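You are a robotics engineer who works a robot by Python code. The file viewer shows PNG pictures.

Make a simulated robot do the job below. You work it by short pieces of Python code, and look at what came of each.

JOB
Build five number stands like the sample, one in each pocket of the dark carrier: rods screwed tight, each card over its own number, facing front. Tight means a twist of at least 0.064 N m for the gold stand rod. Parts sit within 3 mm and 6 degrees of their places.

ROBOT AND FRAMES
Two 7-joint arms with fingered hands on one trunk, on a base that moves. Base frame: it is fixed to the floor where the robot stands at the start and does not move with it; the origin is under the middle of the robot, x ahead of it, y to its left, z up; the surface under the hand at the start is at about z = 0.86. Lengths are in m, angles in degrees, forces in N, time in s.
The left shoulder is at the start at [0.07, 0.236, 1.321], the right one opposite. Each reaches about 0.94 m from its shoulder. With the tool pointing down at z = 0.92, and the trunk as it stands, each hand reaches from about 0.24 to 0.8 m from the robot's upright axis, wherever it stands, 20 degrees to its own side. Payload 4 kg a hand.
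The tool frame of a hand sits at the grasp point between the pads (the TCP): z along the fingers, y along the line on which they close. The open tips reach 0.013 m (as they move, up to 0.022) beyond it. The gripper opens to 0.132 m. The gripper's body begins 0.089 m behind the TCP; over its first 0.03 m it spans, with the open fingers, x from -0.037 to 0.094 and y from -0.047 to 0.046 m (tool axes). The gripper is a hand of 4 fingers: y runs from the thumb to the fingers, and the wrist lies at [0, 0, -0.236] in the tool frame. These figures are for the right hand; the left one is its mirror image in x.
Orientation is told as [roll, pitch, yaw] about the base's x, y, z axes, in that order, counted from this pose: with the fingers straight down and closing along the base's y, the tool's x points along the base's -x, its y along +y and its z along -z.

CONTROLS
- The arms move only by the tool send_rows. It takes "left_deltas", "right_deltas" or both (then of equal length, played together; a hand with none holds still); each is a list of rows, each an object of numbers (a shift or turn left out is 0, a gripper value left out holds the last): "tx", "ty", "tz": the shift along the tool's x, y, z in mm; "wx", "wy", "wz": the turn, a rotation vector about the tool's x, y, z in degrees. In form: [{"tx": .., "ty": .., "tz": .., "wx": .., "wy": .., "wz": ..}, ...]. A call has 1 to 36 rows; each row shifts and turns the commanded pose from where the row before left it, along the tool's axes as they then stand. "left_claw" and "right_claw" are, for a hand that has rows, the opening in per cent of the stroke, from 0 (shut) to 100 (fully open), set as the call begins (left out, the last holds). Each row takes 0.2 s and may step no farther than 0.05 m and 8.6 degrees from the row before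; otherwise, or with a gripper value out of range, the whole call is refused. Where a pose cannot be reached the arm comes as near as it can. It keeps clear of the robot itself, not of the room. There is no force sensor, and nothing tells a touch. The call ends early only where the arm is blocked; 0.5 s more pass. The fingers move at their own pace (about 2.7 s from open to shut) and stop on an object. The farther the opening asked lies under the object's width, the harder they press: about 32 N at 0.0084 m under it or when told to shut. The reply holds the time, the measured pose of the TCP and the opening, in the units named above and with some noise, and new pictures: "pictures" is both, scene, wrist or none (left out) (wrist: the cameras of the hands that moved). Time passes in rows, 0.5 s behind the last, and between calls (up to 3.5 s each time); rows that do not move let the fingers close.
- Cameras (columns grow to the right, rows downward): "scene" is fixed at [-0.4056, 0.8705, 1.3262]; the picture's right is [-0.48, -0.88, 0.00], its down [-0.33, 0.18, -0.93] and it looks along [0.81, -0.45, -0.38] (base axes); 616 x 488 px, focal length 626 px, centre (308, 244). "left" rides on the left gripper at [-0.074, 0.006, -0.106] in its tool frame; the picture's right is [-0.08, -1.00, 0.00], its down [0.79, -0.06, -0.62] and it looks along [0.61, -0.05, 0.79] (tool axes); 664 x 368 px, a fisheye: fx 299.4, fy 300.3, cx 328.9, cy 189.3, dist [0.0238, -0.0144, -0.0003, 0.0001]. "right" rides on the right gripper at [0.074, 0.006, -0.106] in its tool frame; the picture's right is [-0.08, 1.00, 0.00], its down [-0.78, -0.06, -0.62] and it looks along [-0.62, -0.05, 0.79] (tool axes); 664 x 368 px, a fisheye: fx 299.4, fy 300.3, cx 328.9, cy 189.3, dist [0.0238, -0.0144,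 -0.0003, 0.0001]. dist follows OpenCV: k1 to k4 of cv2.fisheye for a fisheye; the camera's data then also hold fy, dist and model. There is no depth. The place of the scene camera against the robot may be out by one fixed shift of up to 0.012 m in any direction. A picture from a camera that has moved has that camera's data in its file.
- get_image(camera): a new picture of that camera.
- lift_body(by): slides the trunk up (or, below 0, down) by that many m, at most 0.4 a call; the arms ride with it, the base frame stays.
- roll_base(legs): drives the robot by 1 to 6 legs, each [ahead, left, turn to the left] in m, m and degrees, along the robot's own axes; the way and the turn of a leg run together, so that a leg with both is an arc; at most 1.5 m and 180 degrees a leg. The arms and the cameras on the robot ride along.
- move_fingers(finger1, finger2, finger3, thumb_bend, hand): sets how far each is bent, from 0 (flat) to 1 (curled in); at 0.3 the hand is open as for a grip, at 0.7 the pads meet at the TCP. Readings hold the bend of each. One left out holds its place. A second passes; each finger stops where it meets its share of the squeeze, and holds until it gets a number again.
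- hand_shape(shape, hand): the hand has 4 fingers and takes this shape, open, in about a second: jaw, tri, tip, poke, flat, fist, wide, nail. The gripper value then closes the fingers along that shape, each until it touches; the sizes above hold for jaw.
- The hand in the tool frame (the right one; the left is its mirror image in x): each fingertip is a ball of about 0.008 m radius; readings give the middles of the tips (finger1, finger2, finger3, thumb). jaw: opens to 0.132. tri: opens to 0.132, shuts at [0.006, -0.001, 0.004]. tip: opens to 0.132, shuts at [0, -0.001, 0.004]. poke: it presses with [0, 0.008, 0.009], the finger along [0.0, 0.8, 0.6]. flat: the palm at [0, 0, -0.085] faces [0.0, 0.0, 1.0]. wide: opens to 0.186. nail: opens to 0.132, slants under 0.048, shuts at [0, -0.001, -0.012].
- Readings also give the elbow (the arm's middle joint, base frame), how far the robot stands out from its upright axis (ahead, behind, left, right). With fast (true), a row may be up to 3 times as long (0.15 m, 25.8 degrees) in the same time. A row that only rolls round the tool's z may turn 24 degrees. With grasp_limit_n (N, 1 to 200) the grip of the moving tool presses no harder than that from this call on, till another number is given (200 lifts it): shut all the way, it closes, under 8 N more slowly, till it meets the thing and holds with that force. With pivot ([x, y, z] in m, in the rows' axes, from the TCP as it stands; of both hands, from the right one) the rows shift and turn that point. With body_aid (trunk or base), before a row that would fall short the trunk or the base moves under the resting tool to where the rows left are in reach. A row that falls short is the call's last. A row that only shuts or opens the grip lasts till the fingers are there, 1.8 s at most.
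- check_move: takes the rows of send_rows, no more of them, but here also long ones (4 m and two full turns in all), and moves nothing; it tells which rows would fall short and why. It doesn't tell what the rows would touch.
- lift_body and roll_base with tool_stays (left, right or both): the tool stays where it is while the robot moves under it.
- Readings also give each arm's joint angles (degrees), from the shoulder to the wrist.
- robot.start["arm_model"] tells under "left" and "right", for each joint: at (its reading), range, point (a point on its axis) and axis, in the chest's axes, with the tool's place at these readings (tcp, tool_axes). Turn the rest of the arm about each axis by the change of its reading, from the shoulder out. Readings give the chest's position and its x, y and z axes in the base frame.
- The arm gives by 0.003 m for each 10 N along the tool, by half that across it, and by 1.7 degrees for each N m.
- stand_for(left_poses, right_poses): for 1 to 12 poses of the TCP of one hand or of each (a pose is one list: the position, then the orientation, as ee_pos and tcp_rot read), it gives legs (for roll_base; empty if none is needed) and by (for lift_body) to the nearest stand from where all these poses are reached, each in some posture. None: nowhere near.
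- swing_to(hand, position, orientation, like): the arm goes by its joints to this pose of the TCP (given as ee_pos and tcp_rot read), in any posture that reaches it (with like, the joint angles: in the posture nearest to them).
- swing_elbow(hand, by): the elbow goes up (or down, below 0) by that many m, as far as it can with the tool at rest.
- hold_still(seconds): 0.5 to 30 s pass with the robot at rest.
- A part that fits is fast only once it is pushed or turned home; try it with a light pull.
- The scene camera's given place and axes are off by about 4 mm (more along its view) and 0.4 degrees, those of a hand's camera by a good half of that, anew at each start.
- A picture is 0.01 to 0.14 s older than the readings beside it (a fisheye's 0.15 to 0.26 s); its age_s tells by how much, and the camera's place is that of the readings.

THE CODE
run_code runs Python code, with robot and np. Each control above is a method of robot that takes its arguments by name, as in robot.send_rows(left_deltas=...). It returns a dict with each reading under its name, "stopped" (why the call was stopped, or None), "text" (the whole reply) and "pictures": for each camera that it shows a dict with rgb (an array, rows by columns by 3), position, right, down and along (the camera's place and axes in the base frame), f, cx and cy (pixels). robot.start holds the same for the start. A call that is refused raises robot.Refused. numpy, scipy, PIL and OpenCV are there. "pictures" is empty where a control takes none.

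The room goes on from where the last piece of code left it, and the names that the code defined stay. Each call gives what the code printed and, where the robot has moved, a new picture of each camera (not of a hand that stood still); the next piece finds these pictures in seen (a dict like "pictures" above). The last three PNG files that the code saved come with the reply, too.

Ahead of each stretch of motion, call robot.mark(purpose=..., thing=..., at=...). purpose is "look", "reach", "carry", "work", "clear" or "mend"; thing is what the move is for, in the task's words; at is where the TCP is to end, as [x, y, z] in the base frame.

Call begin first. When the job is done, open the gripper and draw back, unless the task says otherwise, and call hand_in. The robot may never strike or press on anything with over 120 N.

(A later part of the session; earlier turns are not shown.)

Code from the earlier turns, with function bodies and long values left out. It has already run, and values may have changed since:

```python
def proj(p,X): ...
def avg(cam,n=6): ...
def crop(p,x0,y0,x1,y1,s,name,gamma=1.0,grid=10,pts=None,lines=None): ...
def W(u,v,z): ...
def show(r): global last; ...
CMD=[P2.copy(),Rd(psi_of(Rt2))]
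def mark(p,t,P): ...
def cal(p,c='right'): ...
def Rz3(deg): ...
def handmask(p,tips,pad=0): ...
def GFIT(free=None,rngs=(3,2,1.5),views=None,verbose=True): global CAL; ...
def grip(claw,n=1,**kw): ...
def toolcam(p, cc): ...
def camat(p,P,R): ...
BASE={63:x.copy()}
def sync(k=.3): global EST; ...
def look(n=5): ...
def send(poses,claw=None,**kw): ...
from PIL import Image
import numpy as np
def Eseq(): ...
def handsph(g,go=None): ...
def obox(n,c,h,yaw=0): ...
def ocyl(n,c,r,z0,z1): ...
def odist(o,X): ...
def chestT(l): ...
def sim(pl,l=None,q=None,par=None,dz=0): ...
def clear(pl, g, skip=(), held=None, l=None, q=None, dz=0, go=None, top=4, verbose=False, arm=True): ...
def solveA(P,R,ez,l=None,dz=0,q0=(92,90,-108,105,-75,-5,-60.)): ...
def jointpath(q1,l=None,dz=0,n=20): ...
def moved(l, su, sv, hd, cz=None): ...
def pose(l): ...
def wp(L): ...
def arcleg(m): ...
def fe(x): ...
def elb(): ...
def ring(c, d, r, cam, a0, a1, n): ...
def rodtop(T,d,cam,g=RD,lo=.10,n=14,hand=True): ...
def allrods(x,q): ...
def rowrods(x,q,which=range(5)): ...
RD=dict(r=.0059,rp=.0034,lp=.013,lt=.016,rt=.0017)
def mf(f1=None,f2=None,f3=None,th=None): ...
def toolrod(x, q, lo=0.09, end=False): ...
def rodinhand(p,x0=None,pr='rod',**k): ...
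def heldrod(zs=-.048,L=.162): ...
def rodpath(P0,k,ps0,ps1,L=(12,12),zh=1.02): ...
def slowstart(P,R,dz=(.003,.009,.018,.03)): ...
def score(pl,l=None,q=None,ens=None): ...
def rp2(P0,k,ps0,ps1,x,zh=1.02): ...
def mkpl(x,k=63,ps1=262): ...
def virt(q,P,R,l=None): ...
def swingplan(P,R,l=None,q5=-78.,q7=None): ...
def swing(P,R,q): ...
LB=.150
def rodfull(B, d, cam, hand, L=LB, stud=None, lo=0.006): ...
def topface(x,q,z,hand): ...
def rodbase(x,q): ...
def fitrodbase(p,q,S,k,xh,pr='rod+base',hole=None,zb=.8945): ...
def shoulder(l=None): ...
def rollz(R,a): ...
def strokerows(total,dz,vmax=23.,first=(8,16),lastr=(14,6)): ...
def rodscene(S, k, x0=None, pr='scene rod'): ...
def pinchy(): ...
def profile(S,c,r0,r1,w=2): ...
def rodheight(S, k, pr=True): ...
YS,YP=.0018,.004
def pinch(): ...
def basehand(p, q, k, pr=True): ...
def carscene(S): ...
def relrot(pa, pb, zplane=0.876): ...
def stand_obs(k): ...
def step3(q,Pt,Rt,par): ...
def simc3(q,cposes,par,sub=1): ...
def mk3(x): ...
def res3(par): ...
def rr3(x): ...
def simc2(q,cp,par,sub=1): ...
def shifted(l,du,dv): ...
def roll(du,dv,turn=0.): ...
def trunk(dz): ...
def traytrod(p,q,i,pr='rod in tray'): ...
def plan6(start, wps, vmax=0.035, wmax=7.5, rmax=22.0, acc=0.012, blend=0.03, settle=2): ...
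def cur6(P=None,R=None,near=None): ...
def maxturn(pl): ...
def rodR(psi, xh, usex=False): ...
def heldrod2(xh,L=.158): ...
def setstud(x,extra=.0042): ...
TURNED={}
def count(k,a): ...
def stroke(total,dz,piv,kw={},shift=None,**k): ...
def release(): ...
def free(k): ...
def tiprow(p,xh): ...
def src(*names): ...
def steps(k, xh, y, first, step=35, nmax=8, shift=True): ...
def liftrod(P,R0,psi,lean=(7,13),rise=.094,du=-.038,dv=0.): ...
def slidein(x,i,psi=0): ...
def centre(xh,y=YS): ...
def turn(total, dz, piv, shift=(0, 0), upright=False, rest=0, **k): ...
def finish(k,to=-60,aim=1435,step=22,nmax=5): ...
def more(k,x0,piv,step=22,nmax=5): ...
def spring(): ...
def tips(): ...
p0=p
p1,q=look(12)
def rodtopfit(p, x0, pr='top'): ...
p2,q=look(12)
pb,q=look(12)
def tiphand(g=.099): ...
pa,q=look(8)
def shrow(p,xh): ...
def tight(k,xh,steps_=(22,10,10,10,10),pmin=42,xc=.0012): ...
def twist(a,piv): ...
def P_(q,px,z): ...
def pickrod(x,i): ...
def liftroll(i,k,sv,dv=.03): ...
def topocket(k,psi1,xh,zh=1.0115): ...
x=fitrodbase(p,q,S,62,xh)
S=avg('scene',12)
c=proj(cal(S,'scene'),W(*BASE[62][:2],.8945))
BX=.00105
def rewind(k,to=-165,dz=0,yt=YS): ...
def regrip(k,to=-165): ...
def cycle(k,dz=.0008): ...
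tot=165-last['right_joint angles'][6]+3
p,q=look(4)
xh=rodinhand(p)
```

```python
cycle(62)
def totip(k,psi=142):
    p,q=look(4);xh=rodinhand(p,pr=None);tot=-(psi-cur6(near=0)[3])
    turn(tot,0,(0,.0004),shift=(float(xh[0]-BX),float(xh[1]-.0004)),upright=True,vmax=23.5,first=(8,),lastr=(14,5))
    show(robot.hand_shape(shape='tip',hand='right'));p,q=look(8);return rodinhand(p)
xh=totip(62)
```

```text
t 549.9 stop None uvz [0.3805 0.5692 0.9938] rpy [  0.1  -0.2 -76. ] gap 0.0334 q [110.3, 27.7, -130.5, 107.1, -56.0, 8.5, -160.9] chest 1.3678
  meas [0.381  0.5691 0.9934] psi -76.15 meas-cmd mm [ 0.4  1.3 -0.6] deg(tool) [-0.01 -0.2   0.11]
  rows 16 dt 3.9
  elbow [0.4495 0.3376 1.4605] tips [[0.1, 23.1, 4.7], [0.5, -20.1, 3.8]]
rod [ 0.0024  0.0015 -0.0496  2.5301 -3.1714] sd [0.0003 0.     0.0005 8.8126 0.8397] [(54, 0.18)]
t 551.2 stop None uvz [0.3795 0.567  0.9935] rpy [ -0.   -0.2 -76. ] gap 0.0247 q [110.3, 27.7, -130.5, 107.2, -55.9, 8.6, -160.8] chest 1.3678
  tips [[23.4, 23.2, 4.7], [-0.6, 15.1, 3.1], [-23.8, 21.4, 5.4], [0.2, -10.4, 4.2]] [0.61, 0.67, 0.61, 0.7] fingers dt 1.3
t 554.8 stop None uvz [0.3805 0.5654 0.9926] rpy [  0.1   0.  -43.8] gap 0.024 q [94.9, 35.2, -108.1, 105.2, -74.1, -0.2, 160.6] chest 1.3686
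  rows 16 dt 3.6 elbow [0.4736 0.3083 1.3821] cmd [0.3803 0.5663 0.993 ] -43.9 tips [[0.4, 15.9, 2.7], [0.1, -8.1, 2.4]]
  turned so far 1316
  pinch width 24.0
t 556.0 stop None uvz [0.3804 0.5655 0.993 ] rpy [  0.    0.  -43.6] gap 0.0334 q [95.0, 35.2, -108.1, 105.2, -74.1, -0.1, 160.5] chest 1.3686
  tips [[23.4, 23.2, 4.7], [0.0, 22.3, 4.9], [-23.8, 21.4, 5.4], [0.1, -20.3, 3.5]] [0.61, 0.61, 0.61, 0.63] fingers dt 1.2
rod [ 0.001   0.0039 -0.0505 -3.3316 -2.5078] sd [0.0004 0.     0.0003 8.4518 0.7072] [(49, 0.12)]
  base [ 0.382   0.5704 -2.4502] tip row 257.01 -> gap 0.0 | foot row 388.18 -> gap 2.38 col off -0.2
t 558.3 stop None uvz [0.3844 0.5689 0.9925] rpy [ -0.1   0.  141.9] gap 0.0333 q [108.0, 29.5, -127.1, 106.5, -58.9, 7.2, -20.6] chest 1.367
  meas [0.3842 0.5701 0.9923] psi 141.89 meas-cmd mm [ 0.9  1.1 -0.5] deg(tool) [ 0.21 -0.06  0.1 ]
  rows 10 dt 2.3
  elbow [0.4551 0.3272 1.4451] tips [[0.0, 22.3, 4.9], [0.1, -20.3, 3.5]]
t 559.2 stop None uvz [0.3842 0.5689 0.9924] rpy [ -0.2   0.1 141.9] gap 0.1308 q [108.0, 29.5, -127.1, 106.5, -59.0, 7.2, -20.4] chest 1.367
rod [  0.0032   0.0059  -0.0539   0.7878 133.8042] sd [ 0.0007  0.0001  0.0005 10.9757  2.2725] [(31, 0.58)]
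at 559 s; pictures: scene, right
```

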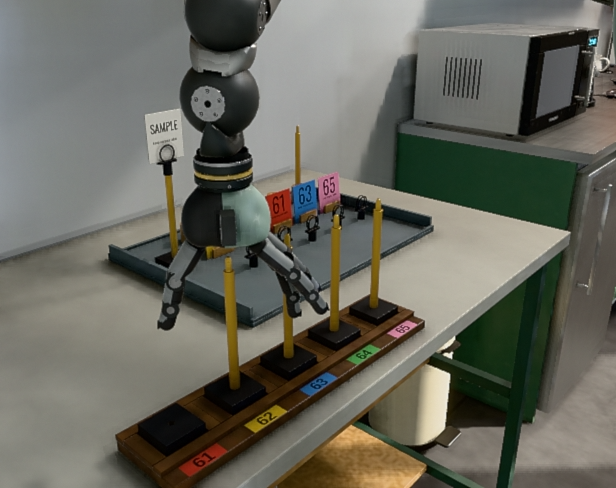

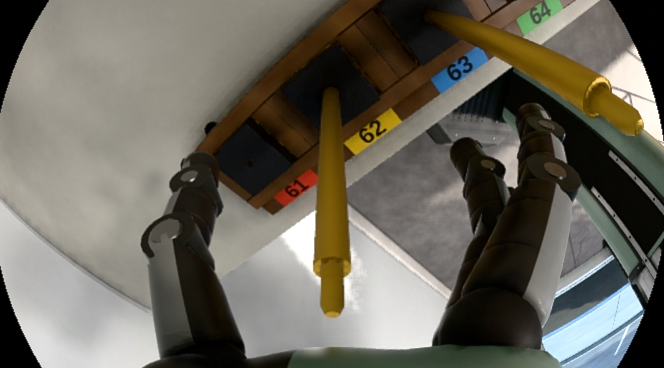

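```python
p,q=look(10);xh=rodinhand(p,x0=[.001,.0004,-.0515,0,0]);assert abs(xh[4])<15 and abs(xh[1])<.003
def tight2(k,xh,aim=1452,steps_=(20,10,10,10),xc=.0012):
    d=np.array([xh[0]-xc,xh[1]-.0003,0]);mark('work','stand rod',CMD[0])
    if np.linalg.norm(d)>.0005: send([(CMD[0]+CMD[1]@d,CMD[1].copy())])
    grip(0,n=3,grasp_limit_n=200);tips();p,q=look(10);xr=[xc,.0005,xh[2],0,0];x0=rodinhand(p,x0=xr);PS=[p];r0=shrow(p,xr);ok=False
    assert last['right_finger_gap']<.012
    for i,step in enumerate((aim-TURNED[k],)+tuple(steps_)):
        if last['right_joint angles'][6]+step>171: break
        if i==0: turn(step,step/360*.001,(0,x0[1]),vmax=23.5,first=(8,),lastr=(14,5,.6))
        else: twist(step,(0,x0[1]))
        count(k,step);p,q=look(10);x1=rodinhand(p,x0=x0);r1=shrow(p,xr);PS.append(p);print('   shoulder row change',round(r1-r0,1),'x change',round(1000*(x1[0]-x0[0]),1),'gap',last['right_finger_gap'])
        if abs(r1-r0)>2.5 or abs(x1[0]-x0[0])>.002: ok=True;break
    if ok: mark('clear','stand rod',CMD[0]);grip(24,n=1)
    Image.fromarray(np.hstack([crop(p,300,135,370,330,4,None,gamma=.8) for p in PS])).save('a.png');return ok
print(tight2(62,xh))
```

```text
rod [-0.0004  0.0001 -0.0519  9.2383  1.4574] sd [0.0003 0.     0.0002 6.7869 0.8233] [(56, 0.13)]
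t 559.7 stop None uvz [0.3837 0.5692 0.9929] rpy [ -0.3   0.1 141.9] gap 0.131 q [108.0, 29.4, -127.0, 106.4, -59.0, 7.2, -20.3] chest 1.367
  meas [0.3834 0.5712 0.9928] psi 141.6 meas-cmd mm [0.9 0.9 0. ] deg(tool) [ 0.12 -0.03  0.34]
  rows 1 dt 0.5
t 565.8 stop None uvz [0.3828 0.5685 0.9923] rpy [ -0.2   0.1 141.9] gap 0.0095 q [107.9, 29.4, -127.0, 106.4, -59.0, 7.3, -20.3] chest 1.3669
  meas [0.3826 0.5706 0.9921] psi 141.77 meas-cmd mm [ 0.2  0.3 -0.6] deg(tool) [ 0.04 -0.09  0.17]
  rows 3 dt 6.1
  tips [[22.0, 89.6, -3.2], [-0.3, 11.7, 3.8], [-23.2, 92.0, -2.8], [0.3, -11.2, 1.8]] [0.15, 0.68, 0.13, 0.68] tip 0.0095
rod [ 0.0005  0.0009 -0.0526  3.7427 -8.2953] sd [0.0004 0.     0.0002 7.4266 0.8697] [(45, 0.15)]
t 568.0 stop None uvz [0.3827 0.5689 0.9921] rpy [0.  0.1 5.8] gap 0.0096 q [98.2, 34.1, -112.3, 104.8, -71.0, 2.1, 111.5] chest 1.3651
  meas [0.3833 0.5673 0.9924] psi 5.73 meas-cmd mm [ 1.3 -1.3  0.3] deg(tool) [-0.14  0.11 -0.22]
  rows 9 dt 2.2
  elbow [0.4717 0.3117 1.395 ] tips [[-0.3, 11.7, 3.8], [0.3, -11.2, 1.8]]
  turned so far 1452
rod [  0.0002   0.0009  -0.053    1.7652 -13.1177] sd [0.0004 0.     0.0002 7.9455 0.7826] [(45, 0.14)]
   shoulder row change 3.0 x change -0.3 gap 0.0096
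t 569.7 stop None uvz [0.3825 0.5688 0.9919] rpy [-0.2  0.1  5.8] gap 0.0317 q [98.1, 34.0, -112.3, 104.8, -71.1, 2.1, 111.6] chest 1.3652
  meas [0.3829 0.5701 0.991 ] psi 5.62 meas-cmd mm [ 0.5  1.7 -1.2] deg(tool) [ 0.11  0.09 -0.03]
  rows 1 dt 1.7
True
at 570 s; pictures: scene, right, a.png
```

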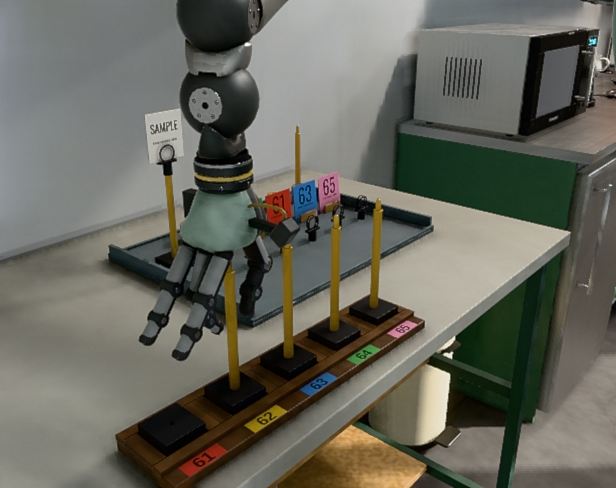

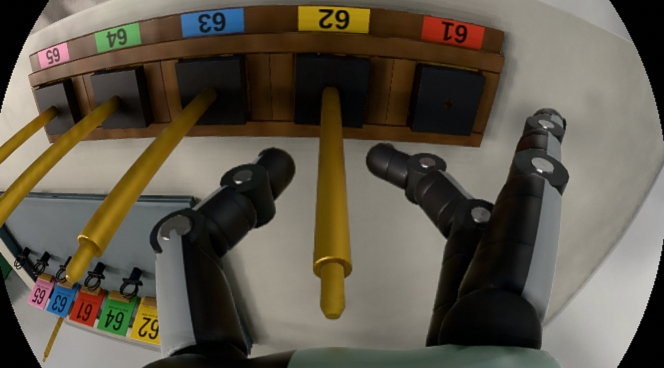

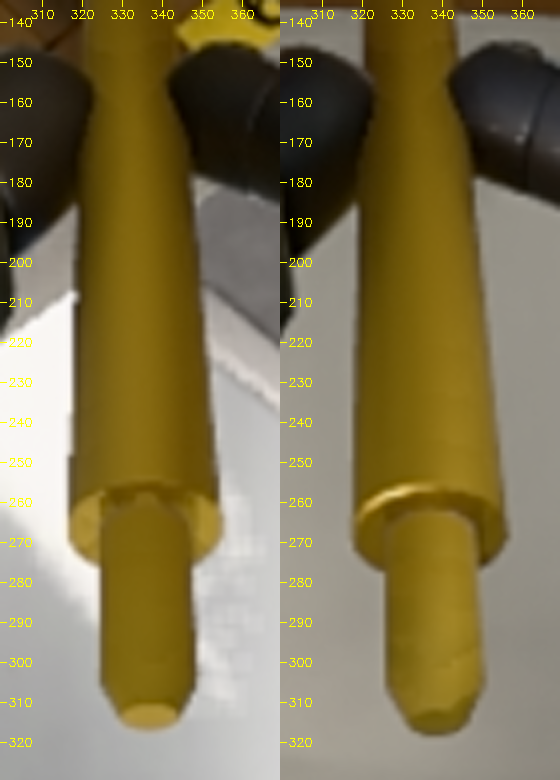

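```python
def padsep(p):
    im=p['frgb'];ye=(im[...,0]+im[...,1])/2-im[...,2];w=[]
    for r in range(150,172):
        row=ye[r,305:365];m=row>.5*np.percentile(row,92);w.append(m.sum())
    return min(w)
def tight3(k,xh,steps_=(22,10,10,10),xc=.0013,n=2):
    d=np.array([xh[0]-xc,xh[1]-.0003,0]);mark('work','stand rod',CMD[0])
    if np.linalg.norm(d)>.0005: send([(CMD[0]+CMD[1]@d,CMD[1].copy())])
    grip(0,n=n,grasp_limit_n=200);tips();p,q=look(10);xr=[xc,.0005,xh[2],0,0];x0=rodinhand(p,x0=xr);print('pad gap px',padsep(p))
    return twists(k,p,x0,steps_)
def twists(k,p,x0,steps_):
    PS=[p];r0=tiprow(p,x0);s0=padsep(p);ok=False
    for step in steps_:
        if last['right_joint angles'][6]+step>171: break
        twist(step,(0,x0[1]));count(k,step);p,q=look(10);x1=rodinhand(p,x0=x0);r1=tiprow(p,x1);PS.append(p);print('   tip row change',round(r1-r0,1),'x change',round(1000*(x1[0]-x0[0]),1),'gap',last['right_finger_gap'],'pad gap px',padsep(p),last['right_bend'])
        if abs(r1-r0)>2.5: ok=True;break
    if ok: mark('clear','stand rod',CMD[0]);grip(24,n=1)
    Image.fromarray(np.hstack([crop(p,300,135,370,330,4,None,gamma=.8) for p in PS])).save('a.png');return ok
p,q=look(10);xh=rodinhand(p,x0=[.001,.0004,-.0525,0,0]);print([padsep(a) for a in(p0,p1,p2,pa,pb)])
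print(tight3(62,xh))
```

```text
rod [ 0.0002  0.0002 -0.0528  8.8155  0.3379] sd [0.0003 0.     0.0003 8.138  0.8513] [(58, 0.14)]
[np.int64(14), np.int64(14), np.int64(10), np.int64(13), np.int64(15)]
t 570.3 stop None uvz [0.3833 0.5681 0.992 ] rpy [-0.2  0.1  5.8] gap 0.0317 q [98.2, 34.1, -112.3, 104.7, -71.1, 2.2, 111.4] chest 1.3652
  meas [0.3839 0.5689 0.9915] psi 5.62 meas-cmd mm [ 0.3  0.2 -0.5] deg(tool) [0.1  0.12 0.01]
  rows 1 dt 0.6
t 572.4 stop None uvz [0.3842 0.5677 0.9908] rpy [-0.1  0.1  5.8] gap 0.009 q [98.1, 34.1, -112.3, 104.7, -71.0, 2.1, 111.4] chest 1.3652
  meas [0.3848 0.5689 0.9915] psi 5.6 meas-cmd mm [ 1.2  0.2 -0.5] deg(tool) [-0.11  0.09  0.03]
  rows 2 dt 2.1
  tips [[23.2, 86.6, -0.5], [0.0, 11.4, 4.9], [-22.5, 87.9, -0.5], [0.8, -12.3, 3.3]] [0.17, 0.68, 0.15, 0.68] tip 0.009
rod [ 0.0022  0.0005 -0.0536 -1.8794 -2.5654] sd [0.0004 0.     0.0002 7.4472 0.8638] [(44, 0.12)]
pad gap px 20
t 574.1 stop None uvz [0.3844 0.5677 0.9913] rpy [ -0.3   0.  -16.3] gap 0.0076 q [98.3, 33.5, -113.7, 104.3, -69.9, 2.1, 133.4] chest 1.3706
  meas [0.3852 0.5678 0.9926] psi -16.38 meas-cmd mm [ 1.5 -0.8  0.8] deg(tool) [ 0.22 -0.1   0.03]
  rows 6 dt 1.7
  turned so far 1474
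rod [  0.001   -0.0011  -0.0524 -18.0064  -4.2997] sd [ 0.0007  0.0001  0.0006 15.2282  2.3822] [(25, 0.45)]
   tip row change 3.7 x change -1.2 gap 0.0076 pad gap px 30 [0.26, 0.7, 0.14, 0.68]
t 575.4 stop None uvz [0.3843 0.5698 0.9927] rpy [ -0.4   0.  -16.3] gap 0.0317 q [98.3, 33.5, -113.7, 104.3, -70.0, 2.3, 133.4] chest 1.3707
  meas [0.3849 0.5684 0.9924] psi -16.37 meas-cmd mm [0.9 0.  0.6] deg(tool) [ 0.16 -0.04  0.02]
  rows 1 dt 1.3
True
at 575 s; pictures: scene, right, a.png
```

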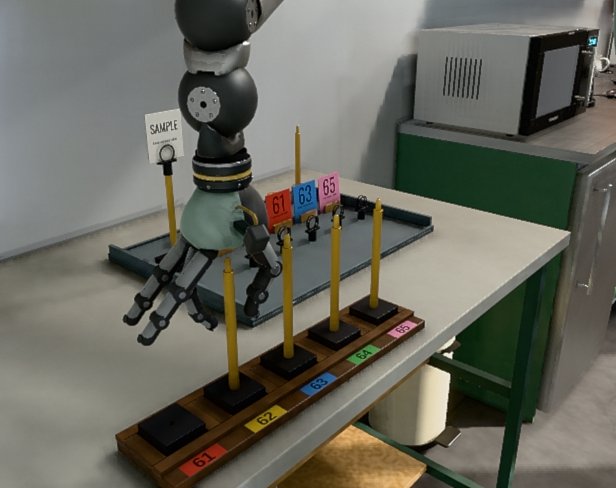

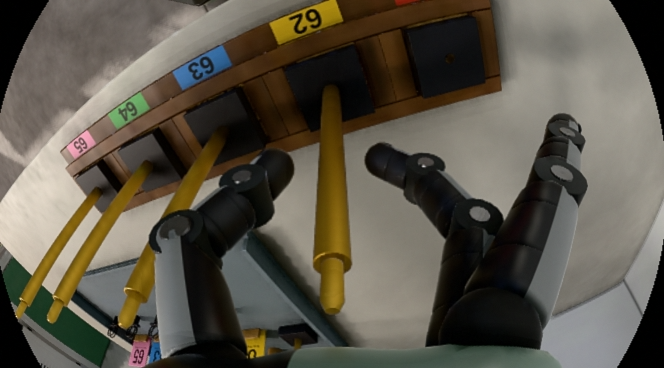

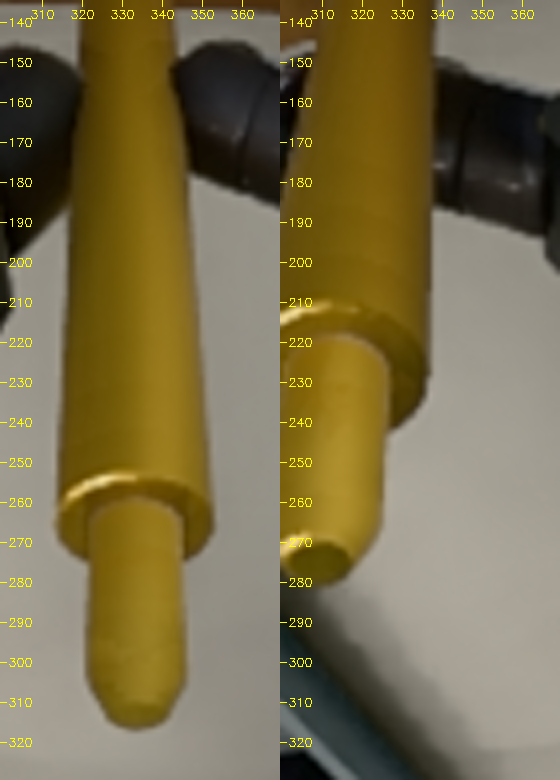

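```python
p,q=look(10);xh=rodinhand(p,x0=[.001,.0004,-.0525,0,0])
mark('look','stand rod',CMD[0])
d=np.array([xh[0]-(BX-.0035),xh[1]-.0003,0]);send([(CMD[0]+CMD[1]@d,CMD[1].copy())])
grip(0,n=2,grasp_limit_n=200);tips();pa,q=look(10);xa=rodinhand(pa,x0=[BX-.0035,.0005,xh[2],0,0]);print(padsep(pa),tiprow(pa,xa))
show(robot.hold_still(seconds=1.5));tips();pb,q=look(10);xb=rodinhand(pb,x0=xa);print(padsep(pb),tiprow(pb,xb))
Image.fromarray(np.hstack([crop(p,300,135,370,345,4,None,gamma=.8) for p in(p,pa,pb)])).save('a.png')
```

```text
rod [ 0.0013  0.0004 -0.0519  6.4389  2.6162] sd [0.0003 0.     0.0002 6.9875 0.8262] [(58, 0.13)]
t 575.9 stop None uvz [0.3807 0.5693 0.9928] rpy [ -0.4   0.  -16.3] gap 0.0321 q [98.3, 33.2, -113.5, 104.5, -70.1, 2.1, 134.0] chest 1.3707
  meas [0.3799 0.5692 0.992 ] psi -16.29 meas-cmd mm [-0.7 -0.5  0. ] deg(tool) [ 0.03 -0.05 -0.05]
  rows 1 dt 0.5
t 578.0 stop None uvz [0.3804 0.5692 0.993 ] rpy [ -0.3   0.  -16.3] gap 0.004 q [98.3, 33.2, -113.4, 104.6, -70.1, 2.2, 134.0] chest 1.3699
  meas [0.3796 0.5691 0.9923] psi -16.3 meas-cmd mm [-1.  -0.6  0.3] deg(tool) [ 0.02 -0.02 -0.05]
  rows 2 dt 2.1
  tips [[22.5, 92.7, -3.8], [-0.3, 4.3, 2.1], [-22.9, 91.8, -4.0], [0.7, -8.9, 1.3]] [0.11, 0.72, 0.12, 0.69] tip 0.004
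rod [  -0.0055    0.0016   -0.0563 -122.4436   -8.5686] sd [ 0.001   0.0001  0.0005 18.6342  1.672 ] [(18, 0.18)]
10 341.3121439254382
t 579.5 stop None uvz [0.3806 0.5693 0.9928] rpy [ -0.4   0.  -16.3] gap 0.0003 q [98.3, 33.2, -113.4, 104.5, -70.1, 2.2, 134.0] chest 1.3699
  tips [[22.4, 83.8, 1.6], [-0.8, 3.8, 5.3], [-22.8, 89.2, -1.0], [-0.1, -6.8, 3.0]] [0.19, 0.71, 0.15, 0.71] tip 0.0003
rod [  -0.0066    0.0012   -0.0567 -107.5356  -12.3761] sd [ 0.0014  0.0002  0.0005 18.4536  3.5321] [(16, 0.18)]
10 342.3061982464636
at 580 s; pictures: scene, right, a.png
```

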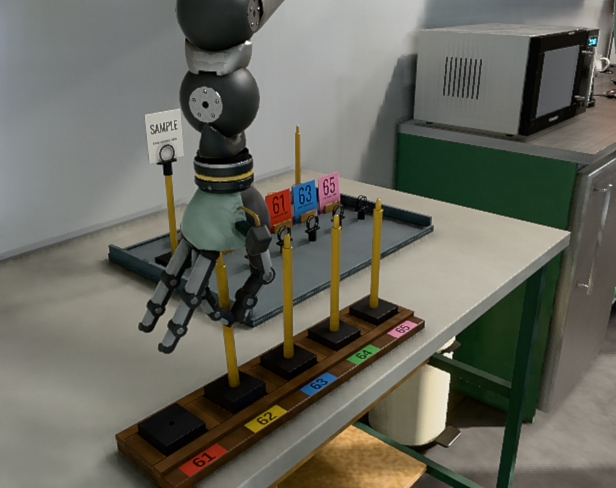

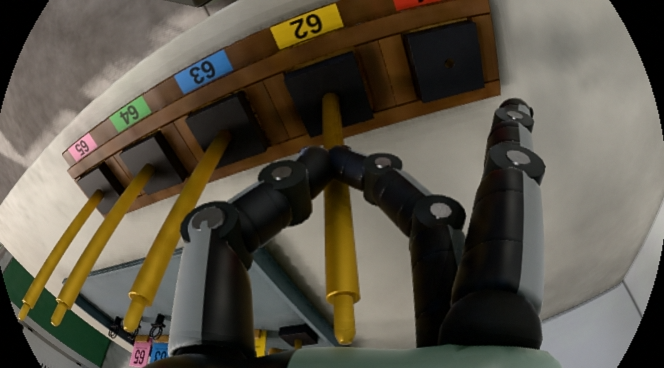

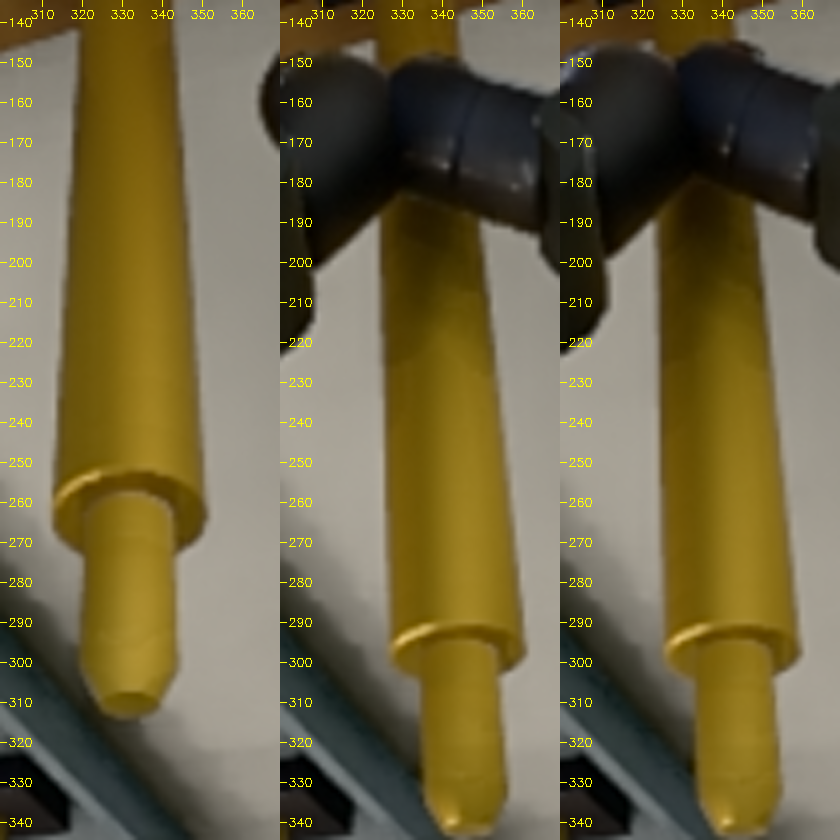

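```python
mark('mend','stand rod',CMD[0]);grip(24,n=1);tips()
p,q=look(24);xh=rodinhand(p,x0=[-.0025,.0004,-.052,0,0]);pR1,qR1=p,q
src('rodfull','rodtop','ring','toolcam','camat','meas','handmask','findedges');print(RD,LB,CAL)
```

```text
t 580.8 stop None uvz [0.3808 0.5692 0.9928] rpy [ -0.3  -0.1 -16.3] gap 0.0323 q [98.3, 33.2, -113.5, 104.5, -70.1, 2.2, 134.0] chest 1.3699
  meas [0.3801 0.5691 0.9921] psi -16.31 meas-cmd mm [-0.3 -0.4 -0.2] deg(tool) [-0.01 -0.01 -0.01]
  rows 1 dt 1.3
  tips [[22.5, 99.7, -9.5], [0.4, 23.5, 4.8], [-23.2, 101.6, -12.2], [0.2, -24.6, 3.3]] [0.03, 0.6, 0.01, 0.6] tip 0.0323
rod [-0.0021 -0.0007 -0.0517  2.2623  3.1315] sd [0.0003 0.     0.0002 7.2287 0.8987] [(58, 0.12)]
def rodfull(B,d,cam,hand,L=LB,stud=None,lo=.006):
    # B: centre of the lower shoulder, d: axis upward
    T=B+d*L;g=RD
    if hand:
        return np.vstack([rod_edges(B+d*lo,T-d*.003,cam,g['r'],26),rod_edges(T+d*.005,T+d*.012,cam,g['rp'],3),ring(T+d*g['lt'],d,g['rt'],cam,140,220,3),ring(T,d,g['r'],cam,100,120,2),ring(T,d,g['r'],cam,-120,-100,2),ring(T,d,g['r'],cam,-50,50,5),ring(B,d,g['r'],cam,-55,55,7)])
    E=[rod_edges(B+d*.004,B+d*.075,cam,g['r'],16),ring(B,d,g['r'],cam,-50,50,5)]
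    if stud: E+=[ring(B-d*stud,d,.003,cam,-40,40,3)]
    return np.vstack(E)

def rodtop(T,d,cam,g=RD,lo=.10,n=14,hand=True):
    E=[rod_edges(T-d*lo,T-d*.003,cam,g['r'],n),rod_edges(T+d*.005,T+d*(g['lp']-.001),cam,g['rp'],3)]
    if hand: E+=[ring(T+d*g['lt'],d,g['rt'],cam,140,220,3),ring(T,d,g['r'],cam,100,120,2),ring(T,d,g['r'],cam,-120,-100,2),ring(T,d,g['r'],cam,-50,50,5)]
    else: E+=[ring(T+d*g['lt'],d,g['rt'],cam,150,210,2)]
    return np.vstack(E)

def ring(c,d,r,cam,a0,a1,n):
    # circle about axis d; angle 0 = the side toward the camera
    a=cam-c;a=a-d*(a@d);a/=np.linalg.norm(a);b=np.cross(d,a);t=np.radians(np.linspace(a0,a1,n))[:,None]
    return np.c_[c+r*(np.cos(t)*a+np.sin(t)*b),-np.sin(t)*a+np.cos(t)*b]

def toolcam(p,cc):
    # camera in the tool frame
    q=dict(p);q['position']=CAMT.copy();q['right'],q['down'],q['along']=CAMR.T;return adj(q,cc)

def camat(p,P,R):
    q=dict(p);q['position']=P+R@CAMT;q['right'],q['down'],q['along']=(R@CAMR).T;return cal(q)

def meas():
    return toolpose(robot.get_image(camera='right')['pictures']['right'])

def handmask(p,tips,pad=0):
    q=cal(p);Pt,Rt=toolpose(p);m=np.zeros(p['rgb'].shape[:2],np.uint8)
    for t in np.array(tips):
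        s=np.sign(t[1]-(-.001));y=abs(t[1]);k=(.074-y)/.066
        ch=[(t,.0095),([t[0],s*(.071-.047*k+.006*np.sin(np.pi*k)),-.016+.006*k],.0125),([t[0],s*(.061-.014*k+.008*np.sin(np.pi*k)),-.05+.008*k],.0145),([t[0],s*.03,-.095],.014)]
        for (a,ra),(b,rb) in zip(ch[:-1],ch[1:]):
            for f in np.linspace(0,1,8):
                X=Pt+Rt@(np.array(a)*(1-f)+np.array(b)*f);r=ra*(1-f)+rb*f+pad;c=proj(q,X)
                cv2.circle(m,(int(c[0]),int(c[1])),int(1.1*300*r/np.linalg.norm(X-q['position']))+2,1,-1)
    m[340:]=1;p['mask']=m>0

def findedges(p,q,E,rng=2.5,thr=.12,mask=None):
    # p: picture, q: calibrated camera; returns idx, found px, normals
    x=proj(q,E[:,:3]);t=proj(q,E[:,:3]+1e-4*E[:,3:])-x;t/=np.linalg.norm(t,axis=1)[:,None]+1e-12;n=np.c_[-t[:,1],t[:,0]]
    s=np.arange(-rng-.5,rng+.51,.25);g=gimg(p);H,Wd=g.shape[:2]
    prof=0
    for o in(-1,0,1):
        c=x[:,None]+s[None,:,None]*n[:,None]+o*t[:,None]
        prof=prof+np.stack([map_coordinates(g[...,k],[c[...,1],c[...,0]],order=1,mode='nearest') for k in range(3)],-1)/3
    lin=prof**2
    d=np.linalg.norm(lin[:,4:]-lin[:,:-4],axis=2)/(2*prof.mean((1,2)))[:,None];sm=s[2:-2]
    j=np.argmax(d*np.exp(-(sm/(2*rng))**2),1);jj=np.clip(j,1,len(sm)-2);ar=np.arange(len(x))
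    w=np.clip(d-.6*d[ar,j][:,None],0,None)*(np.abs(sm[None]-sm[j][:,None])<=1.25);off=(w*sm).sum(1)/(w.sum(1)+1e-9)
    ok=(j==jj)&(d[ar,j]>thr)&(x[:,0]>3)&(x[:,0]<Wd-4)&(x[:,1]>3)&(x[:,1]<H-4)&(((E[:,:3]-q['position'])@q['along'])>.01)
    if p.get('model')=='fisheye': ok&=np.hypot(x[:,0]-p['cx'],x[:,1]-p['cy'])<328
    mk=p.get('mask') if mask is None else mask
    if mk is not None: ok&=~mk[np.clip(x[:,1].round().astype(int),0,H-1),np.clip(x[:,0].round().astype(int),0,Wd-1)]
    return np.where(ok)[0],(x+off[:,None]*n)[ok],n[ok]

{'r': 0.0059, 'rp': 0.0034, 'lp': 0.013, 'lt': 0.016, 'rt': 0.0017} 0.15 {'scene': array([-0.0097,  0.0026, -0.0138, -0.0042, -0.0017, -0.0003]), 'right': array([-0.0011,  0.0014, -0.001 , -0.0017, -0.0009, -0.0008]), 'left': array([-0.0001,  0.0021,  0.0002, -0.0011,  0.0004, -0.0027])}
at 581 s; pictures: scene, right
```

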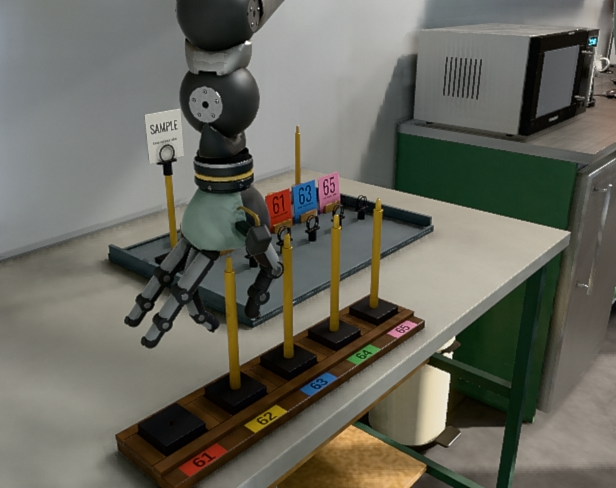

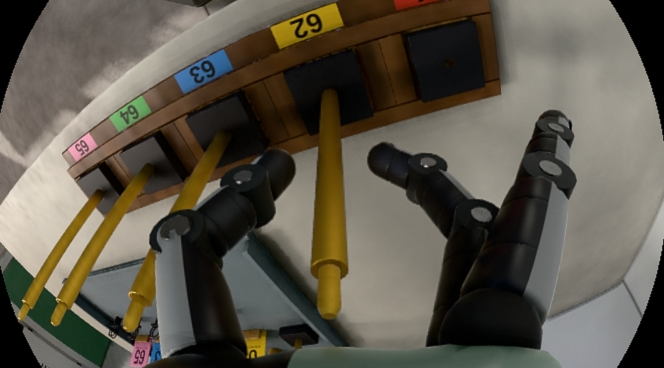

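```python
mark('work','stand rod',CMD[0]-[0,0,.02])
tot=-(35-cur6(near=0)[3])
turn(tot,.0135,(0,.0004),shift=(float(xh[0]-BX),float(xh[1]-.0004)),upright=True,vmax=20,first=(8,),lastr=(8,2,.3))
p,q=look(16);xh=rodinhand(p,x0=[.001,.0004,-.0652,0,0]);pR2,qR2=p,q
crop(p,270,60,400,368,3,'a.png',gamma=.7,pts=proj(toolcam(p,CAL['right']),toolrod(xh,toolcam(p,CAL['right']),.11)[:,:3]))
```

```text
t 582.4 stop None uvz [0.3827 0.5679 0.9802] rpy [-0.1  0.1 34.6] gap 0.032 q [101.9, 31.5, -120.8, 104.9, -63.9, 3.7, 84.4] chest 1.3655
  meas [0.382  0.5687 0.9781] psi 34.6 meas-cmd mm [-1.4  1.3 -0.8] deg(tool) [0.02 0.03 0.4 ]
  rows 6 dt 1.6
  elbow [0.4657 0.3268 1.4144] tips [[0.4, 23.5, 4.8], [0.2, -24.6, 3.3]]
rod [ 0.0004 -0.001  -0.0657  8.023   0.6909] sd [0.0004 0.     0.0002 6.5034 0.8593] [(53, 0.15)]
at 582 s; pictures: scene, right, a.png
```

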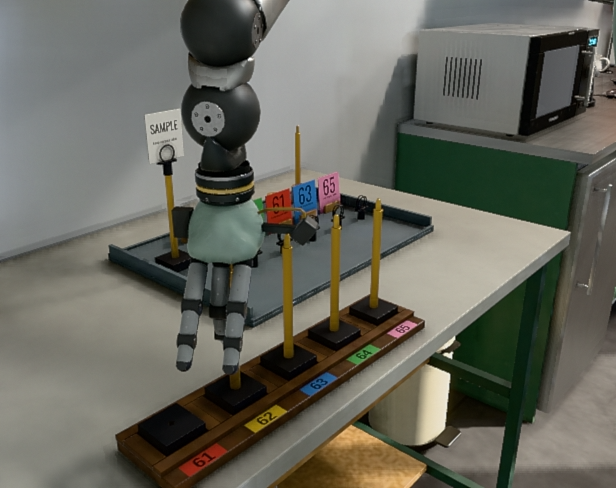

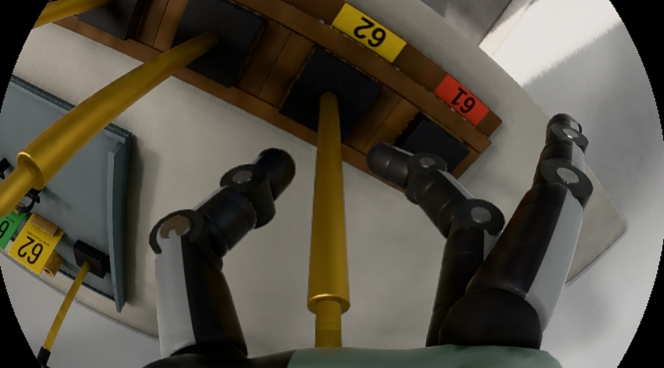

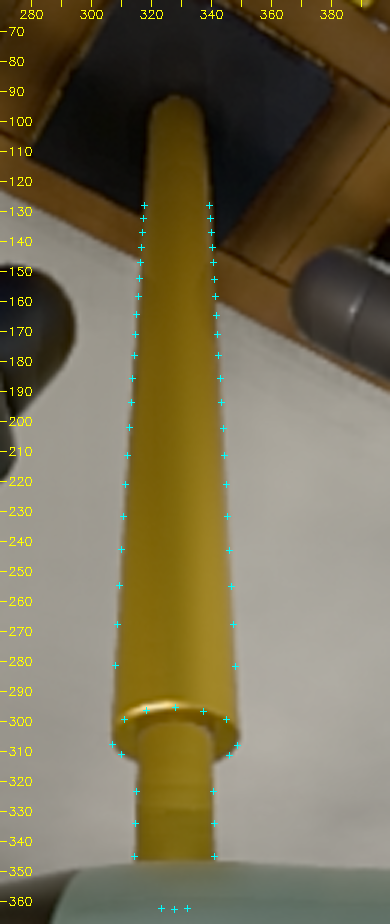

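```python
def look(n=5,syn=True):
    p=avg('right',n);handmask(p,last['right_fingertips'])
    if syn: sync();return p,camat(p,*EST)
    return p,cal(p)
P0=CMD[0]+CMD[1]@[xh[0]-BX,xh[1]-.0004,0];R0=CMD[1].copy()
send([(P0-[0,0,d],R0) for d in(.0005,.003,.006,.0085,.0098,.01)])
p,q=look(16,False);x1=rodinhand(p,x0=[.001,.0004,-.069,0,0]);x1b=rodinhand(p,x0=[.001,.0004,-.074,0,0]);r=relrot(pR2,p);pR3=p
```

```text
t 584.0 stop None uvz [0.3844 0.5676 0.968 ] rpy [-0.1  0.  34.5] gap 0.032 q [100.7, 31.5, -121.1, 104.2, -63.2, 2.8, 83.9] chest 1.3656
  meas [0.383  0.5669 0.9692] psi 34.4 meas-cmd mm [-1.5 -0.1  0.3] deg(tool) [ 0.01 -0.02  0.48]
  rows 6 dt 1.6
rod [ 0.0009  0.0017 -0.0698  7.4022 -0.623 ] sd [0.0004 0.     0.0002 9.6723 0.9294] [(46, 0.17)]
rod [ 0.0007  0.0016 -0.075   2.9613 -0.6698] sd [0.0004 0.     0.0002 6.6117 0.8412] [(47, 0.15)]
  hand turned [-0.009 -0.004  0.175] shifted [-0.3  -2.7   9.38] n 184 res 0.234
at 584 s; pictures: scene, right
```

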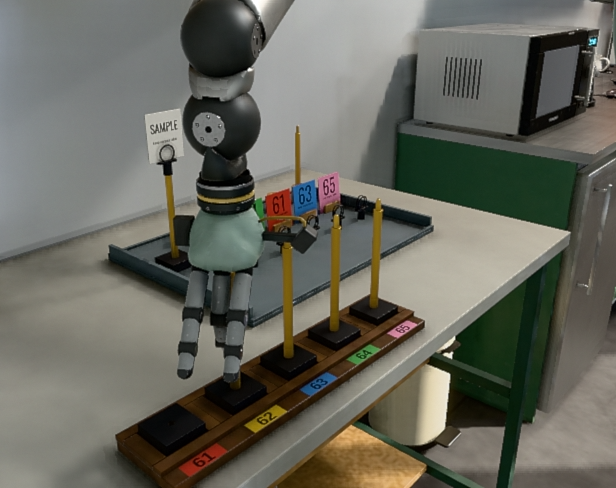

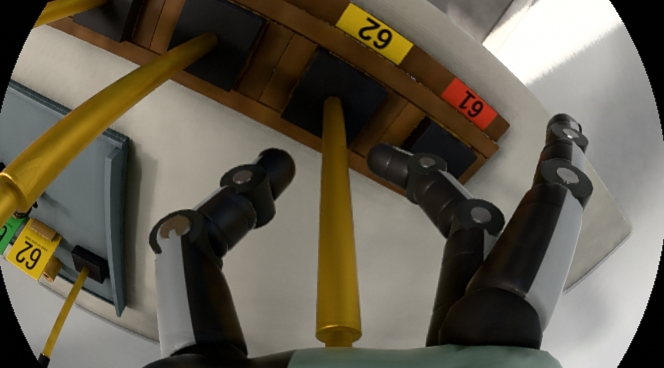

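```python
P0=CMD[0]+CMD[1]@[x1b[0]-BX,(x1b[1]-.0004)*.7,0];R0=CMD[1].copy()
send([(P0-[0,0,d],R0) for d in(.0005,.0025,.0042,.0049,.005)])
p,q=look(16,False);r=relrot(pR3,p);pR4=p;x1=rodinhand(p,x0=[.001,.0004,-.075-r[5]/1000,0,0])
```

```text
t 585.2 stop None uvz [0.3833 0.569  0.9678] rpy [ 0.4 -0.3 34.7] gap 0.032 q [100.5, 31.6, -121.0, 104.0, -62.8, 2.5, 83.4] chest 1.3671
  meas [0.3841 0.5695 0.9668] psi 34.74 meas-cmd mm [-0.2  1.6  2.9] deg(tool) [-0.35 -0.34  0.14]
  rows 5 dt 1.2
  hand turned [-0.274 -0.248 -0.446] shifted [-0.89  1.16  1.3 ] n 201 res 0.137
rod [ 0.0017  0.0005 -0.0764  6.6626 -6.9198] sd [0.0005 0.     0.0003 9.3351 0.9011] [(44, 0.11)]
at 585 s; pictures: scene
```

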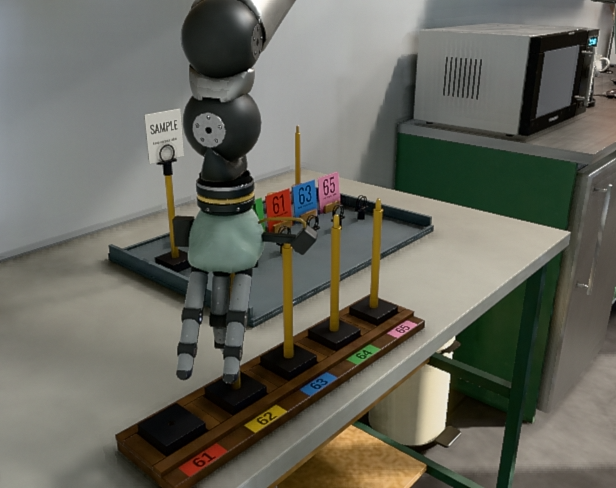

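```python
P0=CMD[0].copy();R0=CMD[1].copy()
send([(P0-[0,0,d],R0) for d in(.002,.0038,.004)])
grip(0,n=2,grasp_limit_n=200);tips();pa,q=look(16,False);xa=rodinhand(pa,x0=x1);print('pad gap',padsep(pa))
def twist(a,piv):
    m=max(1,int(np.ceil((a-9)/8)));ang=np.cumsum(np.r_[5,np.full(m,(a-9)/m),3.2,.7,.08,.02])
    piv=np.array([piv[0],piv[1],.0045]);C=CMD[0]+CMD[1]@piv;R0=CMD[1].copy()
    return send([(C-Rz3(-t)@R0@piv,Rz3(-t)@R0) for t in ang])
twist(30,(xa[0]-BX,xa[1]));tips();pb,q=look(24,False);xb=rodinhand(pb,x0=xa);print('pad gap',padsep(pb))
Image.fromarray(np.hstack([crop(p,300,135,370,360,4,None,gamma=.8) for p in(pR4,pa,pb)])).save('a.png')
```

```text
t 585.8 stop None uvz [0.3843 0.5684 0.9677] rpy [ 0.4 -0.4 34.9] gap 0.032 q [100.3, 31.6, -121.0, 103.8, -62.7, 2.4, 83.1] chest 1.3666
  meas [0.3834 0.5689 0.9674] psi 34.66 meas-cmd mm [-0.9  1.   7.5] deg(tool) [-0.46 -0.39  0.22]
  rows 3 dt 0.6
t 587.9 stop None uvz [0.3842 0.5689 0.9683] rpy [ 0.7 -0.7 34.9] gap 0.0062 q [100.3, 31.8, -121.0, 103.9, -62.4, 2.1, 83.1] chest 1.3664
  meas [0.3839 0.5688 0.9681] psi 34.77 meas-cmd mm [-0.4  0.9  8.2] deg(tool) [-0.55 -0.6   0.11]
  rows 2 dt 2.1
  tips [[23.8, 88.9, -2.5], [-0.2, 11.1, 5.2], [-23.4, 88.2, -2.0], [-0.2, -12.1, 2.7]] [0.15, 0.69, 0.15, 0.68] tip 0.0062
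rod [  0.0025  -0.0006  -0.0772  11.4049 -15.874 ] sd [ 0.0006  0.0001  0.0003 10.469   1.1686] [(32, 0.13)]
pad gap 20
t 589.7 stop None uvz [0.3866 0.5706 0.9676] rpy [ 1.  -0.9  5. ] gap 0.0061 q [97.3, 32.9, -117.0, 103.5, -65.7, -0.5, 111.8] chest 1.3694
  meas [0.3868 0.5694 0.9656] psi 5.02 meas-cmd mm [2.  2.2 5.7] deg(tool) [-0.87 -0.87 -0.13]
  rows 8 dt 1.8
  tips [[22.9, 78.0, 4.6], [-0.4, 8.9, 5.3], [-22.9, 79.1, 3.0], [-0.2, -12.1, 2.7]] [0.26, 0.7, 0.26, 0.68] tip 0.0061
rod [  0.0042  -0.001   -0.0773   8.8816 -19.7067] sd [ 0.0006  0.0001  0.0003 10.9205  1.1985] [(31, 0.13)]
pad gap 22
at 590 s; pictures: scene, right, a.png
```

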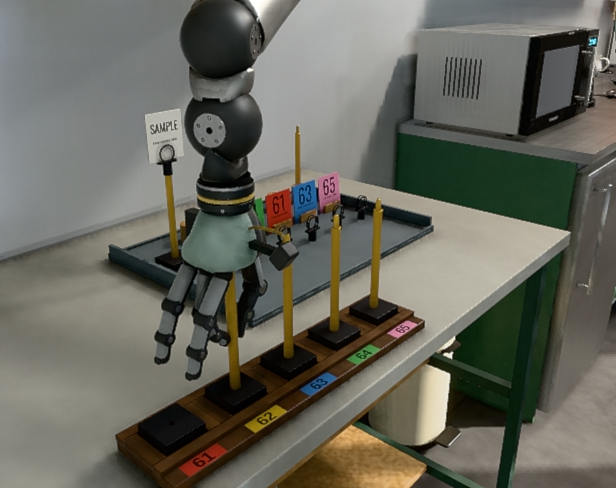

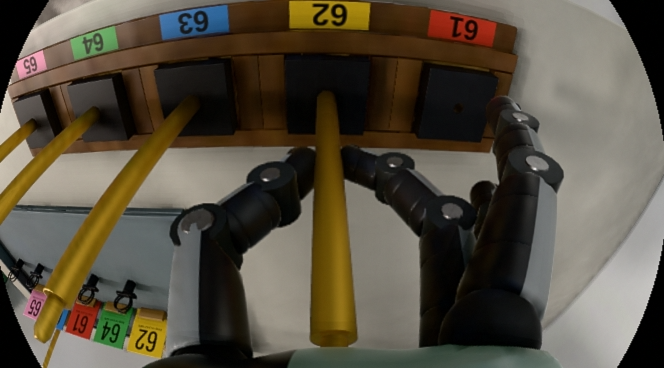

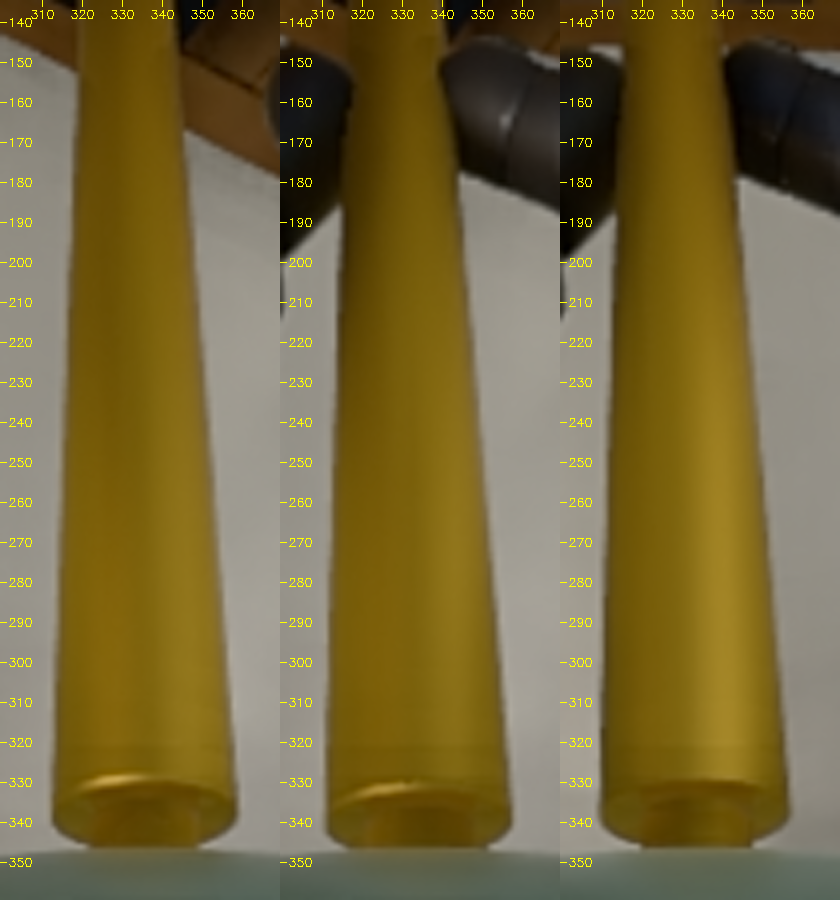

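```python
l0=last
grip(24,n=1);tips();pc,q=look(24,False);r1=relrot(pb,pc);xc_=rodinhand(pc,x0=xa)
print(l0['right_joint angles'],last['right_joint angles'])
P0=CMD[0].copy();R0=CMD[1].copy()
send([(P0+[0,0,d],R0) for d in(.003,.007,.0098,.0108,.011)])
pd,q=look(24,False);r2=relrot(pc,pd);r3=relrot(pb,pd);xd=rodinhand(pd,x0=[.001,0,-.074,0,0])
```

```text
t 591.4 stop None uvz [0.3841 0.5686 0.9673] rpy [ 0.6 -0.2  4.9] gap 0.0319 q [97.1, 32.8, -116.8, 103.1, -65.8, 0.4, 111.6] chest 1.3702
  meas [0.3862 0.5686 0.9683] psi 4.89 meas-cmd mm [1.3 1.4 8.4] deg(tool) [-0.65 -0.3  -0.  ]
  rows 1 dt 1.7
  tips [[22.7, 99.1, -9.3], [-0.7, 24.5, 4.6], [-23.0, 98.5, -9.6], [0.6, -25.7, 3.3]] [0.04, 0.6, 0.03, 0.6] tip 0.0319
  hand turned [0.27  0.651 0.116] shifted [ 2.09 -0.37 -0.23] n 214 res 0.077
rod [  0.002   -0.0006  -0.0769  -0.6372 -14.2372] sd [0.0005 0.     0.0003 9.2508 0.9145] [(45, 0.12)]
[97.3, 32.9, -117.0, 103.5, -65.7, -0.5, 111.8] [97.1, 32.8, -116.8, 103.1, -65.8, 0.4, 111.6]
t 592.8 stop None uvz [0.3835 0.5672 0.9697] rpy [0.1 0.  4.9] gap 0.0319 q [97.5, 32.9, -116.6, 103.6, -66.6, 0.8, 111.9] chest 1.3701
  meas [0.3854 0.5679 0.9709] psi 4.82 meas-cmd mm [ 0.5  0.6 -0. ] deg(tool) [-0.06 -0.18  0.06]
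  rows 5 dt 1.4
  hand turned [ 0.53   0.042 -0.005] shifted [-0.36 -1.73 -2.77] n 200 res 0.097
  hand turned [0.816 0.72  0.108] shifted [ 1.67 -2.02 -2.94] n 214 res 0.112
rod [ 0.0028  0.0011 -0.0743  4.8992 -2.9794] sd [0.0004 0.     0.0002 5.9673 0.7959] [(47, 0.11)]
at 593 s; pictures: scene, right
```

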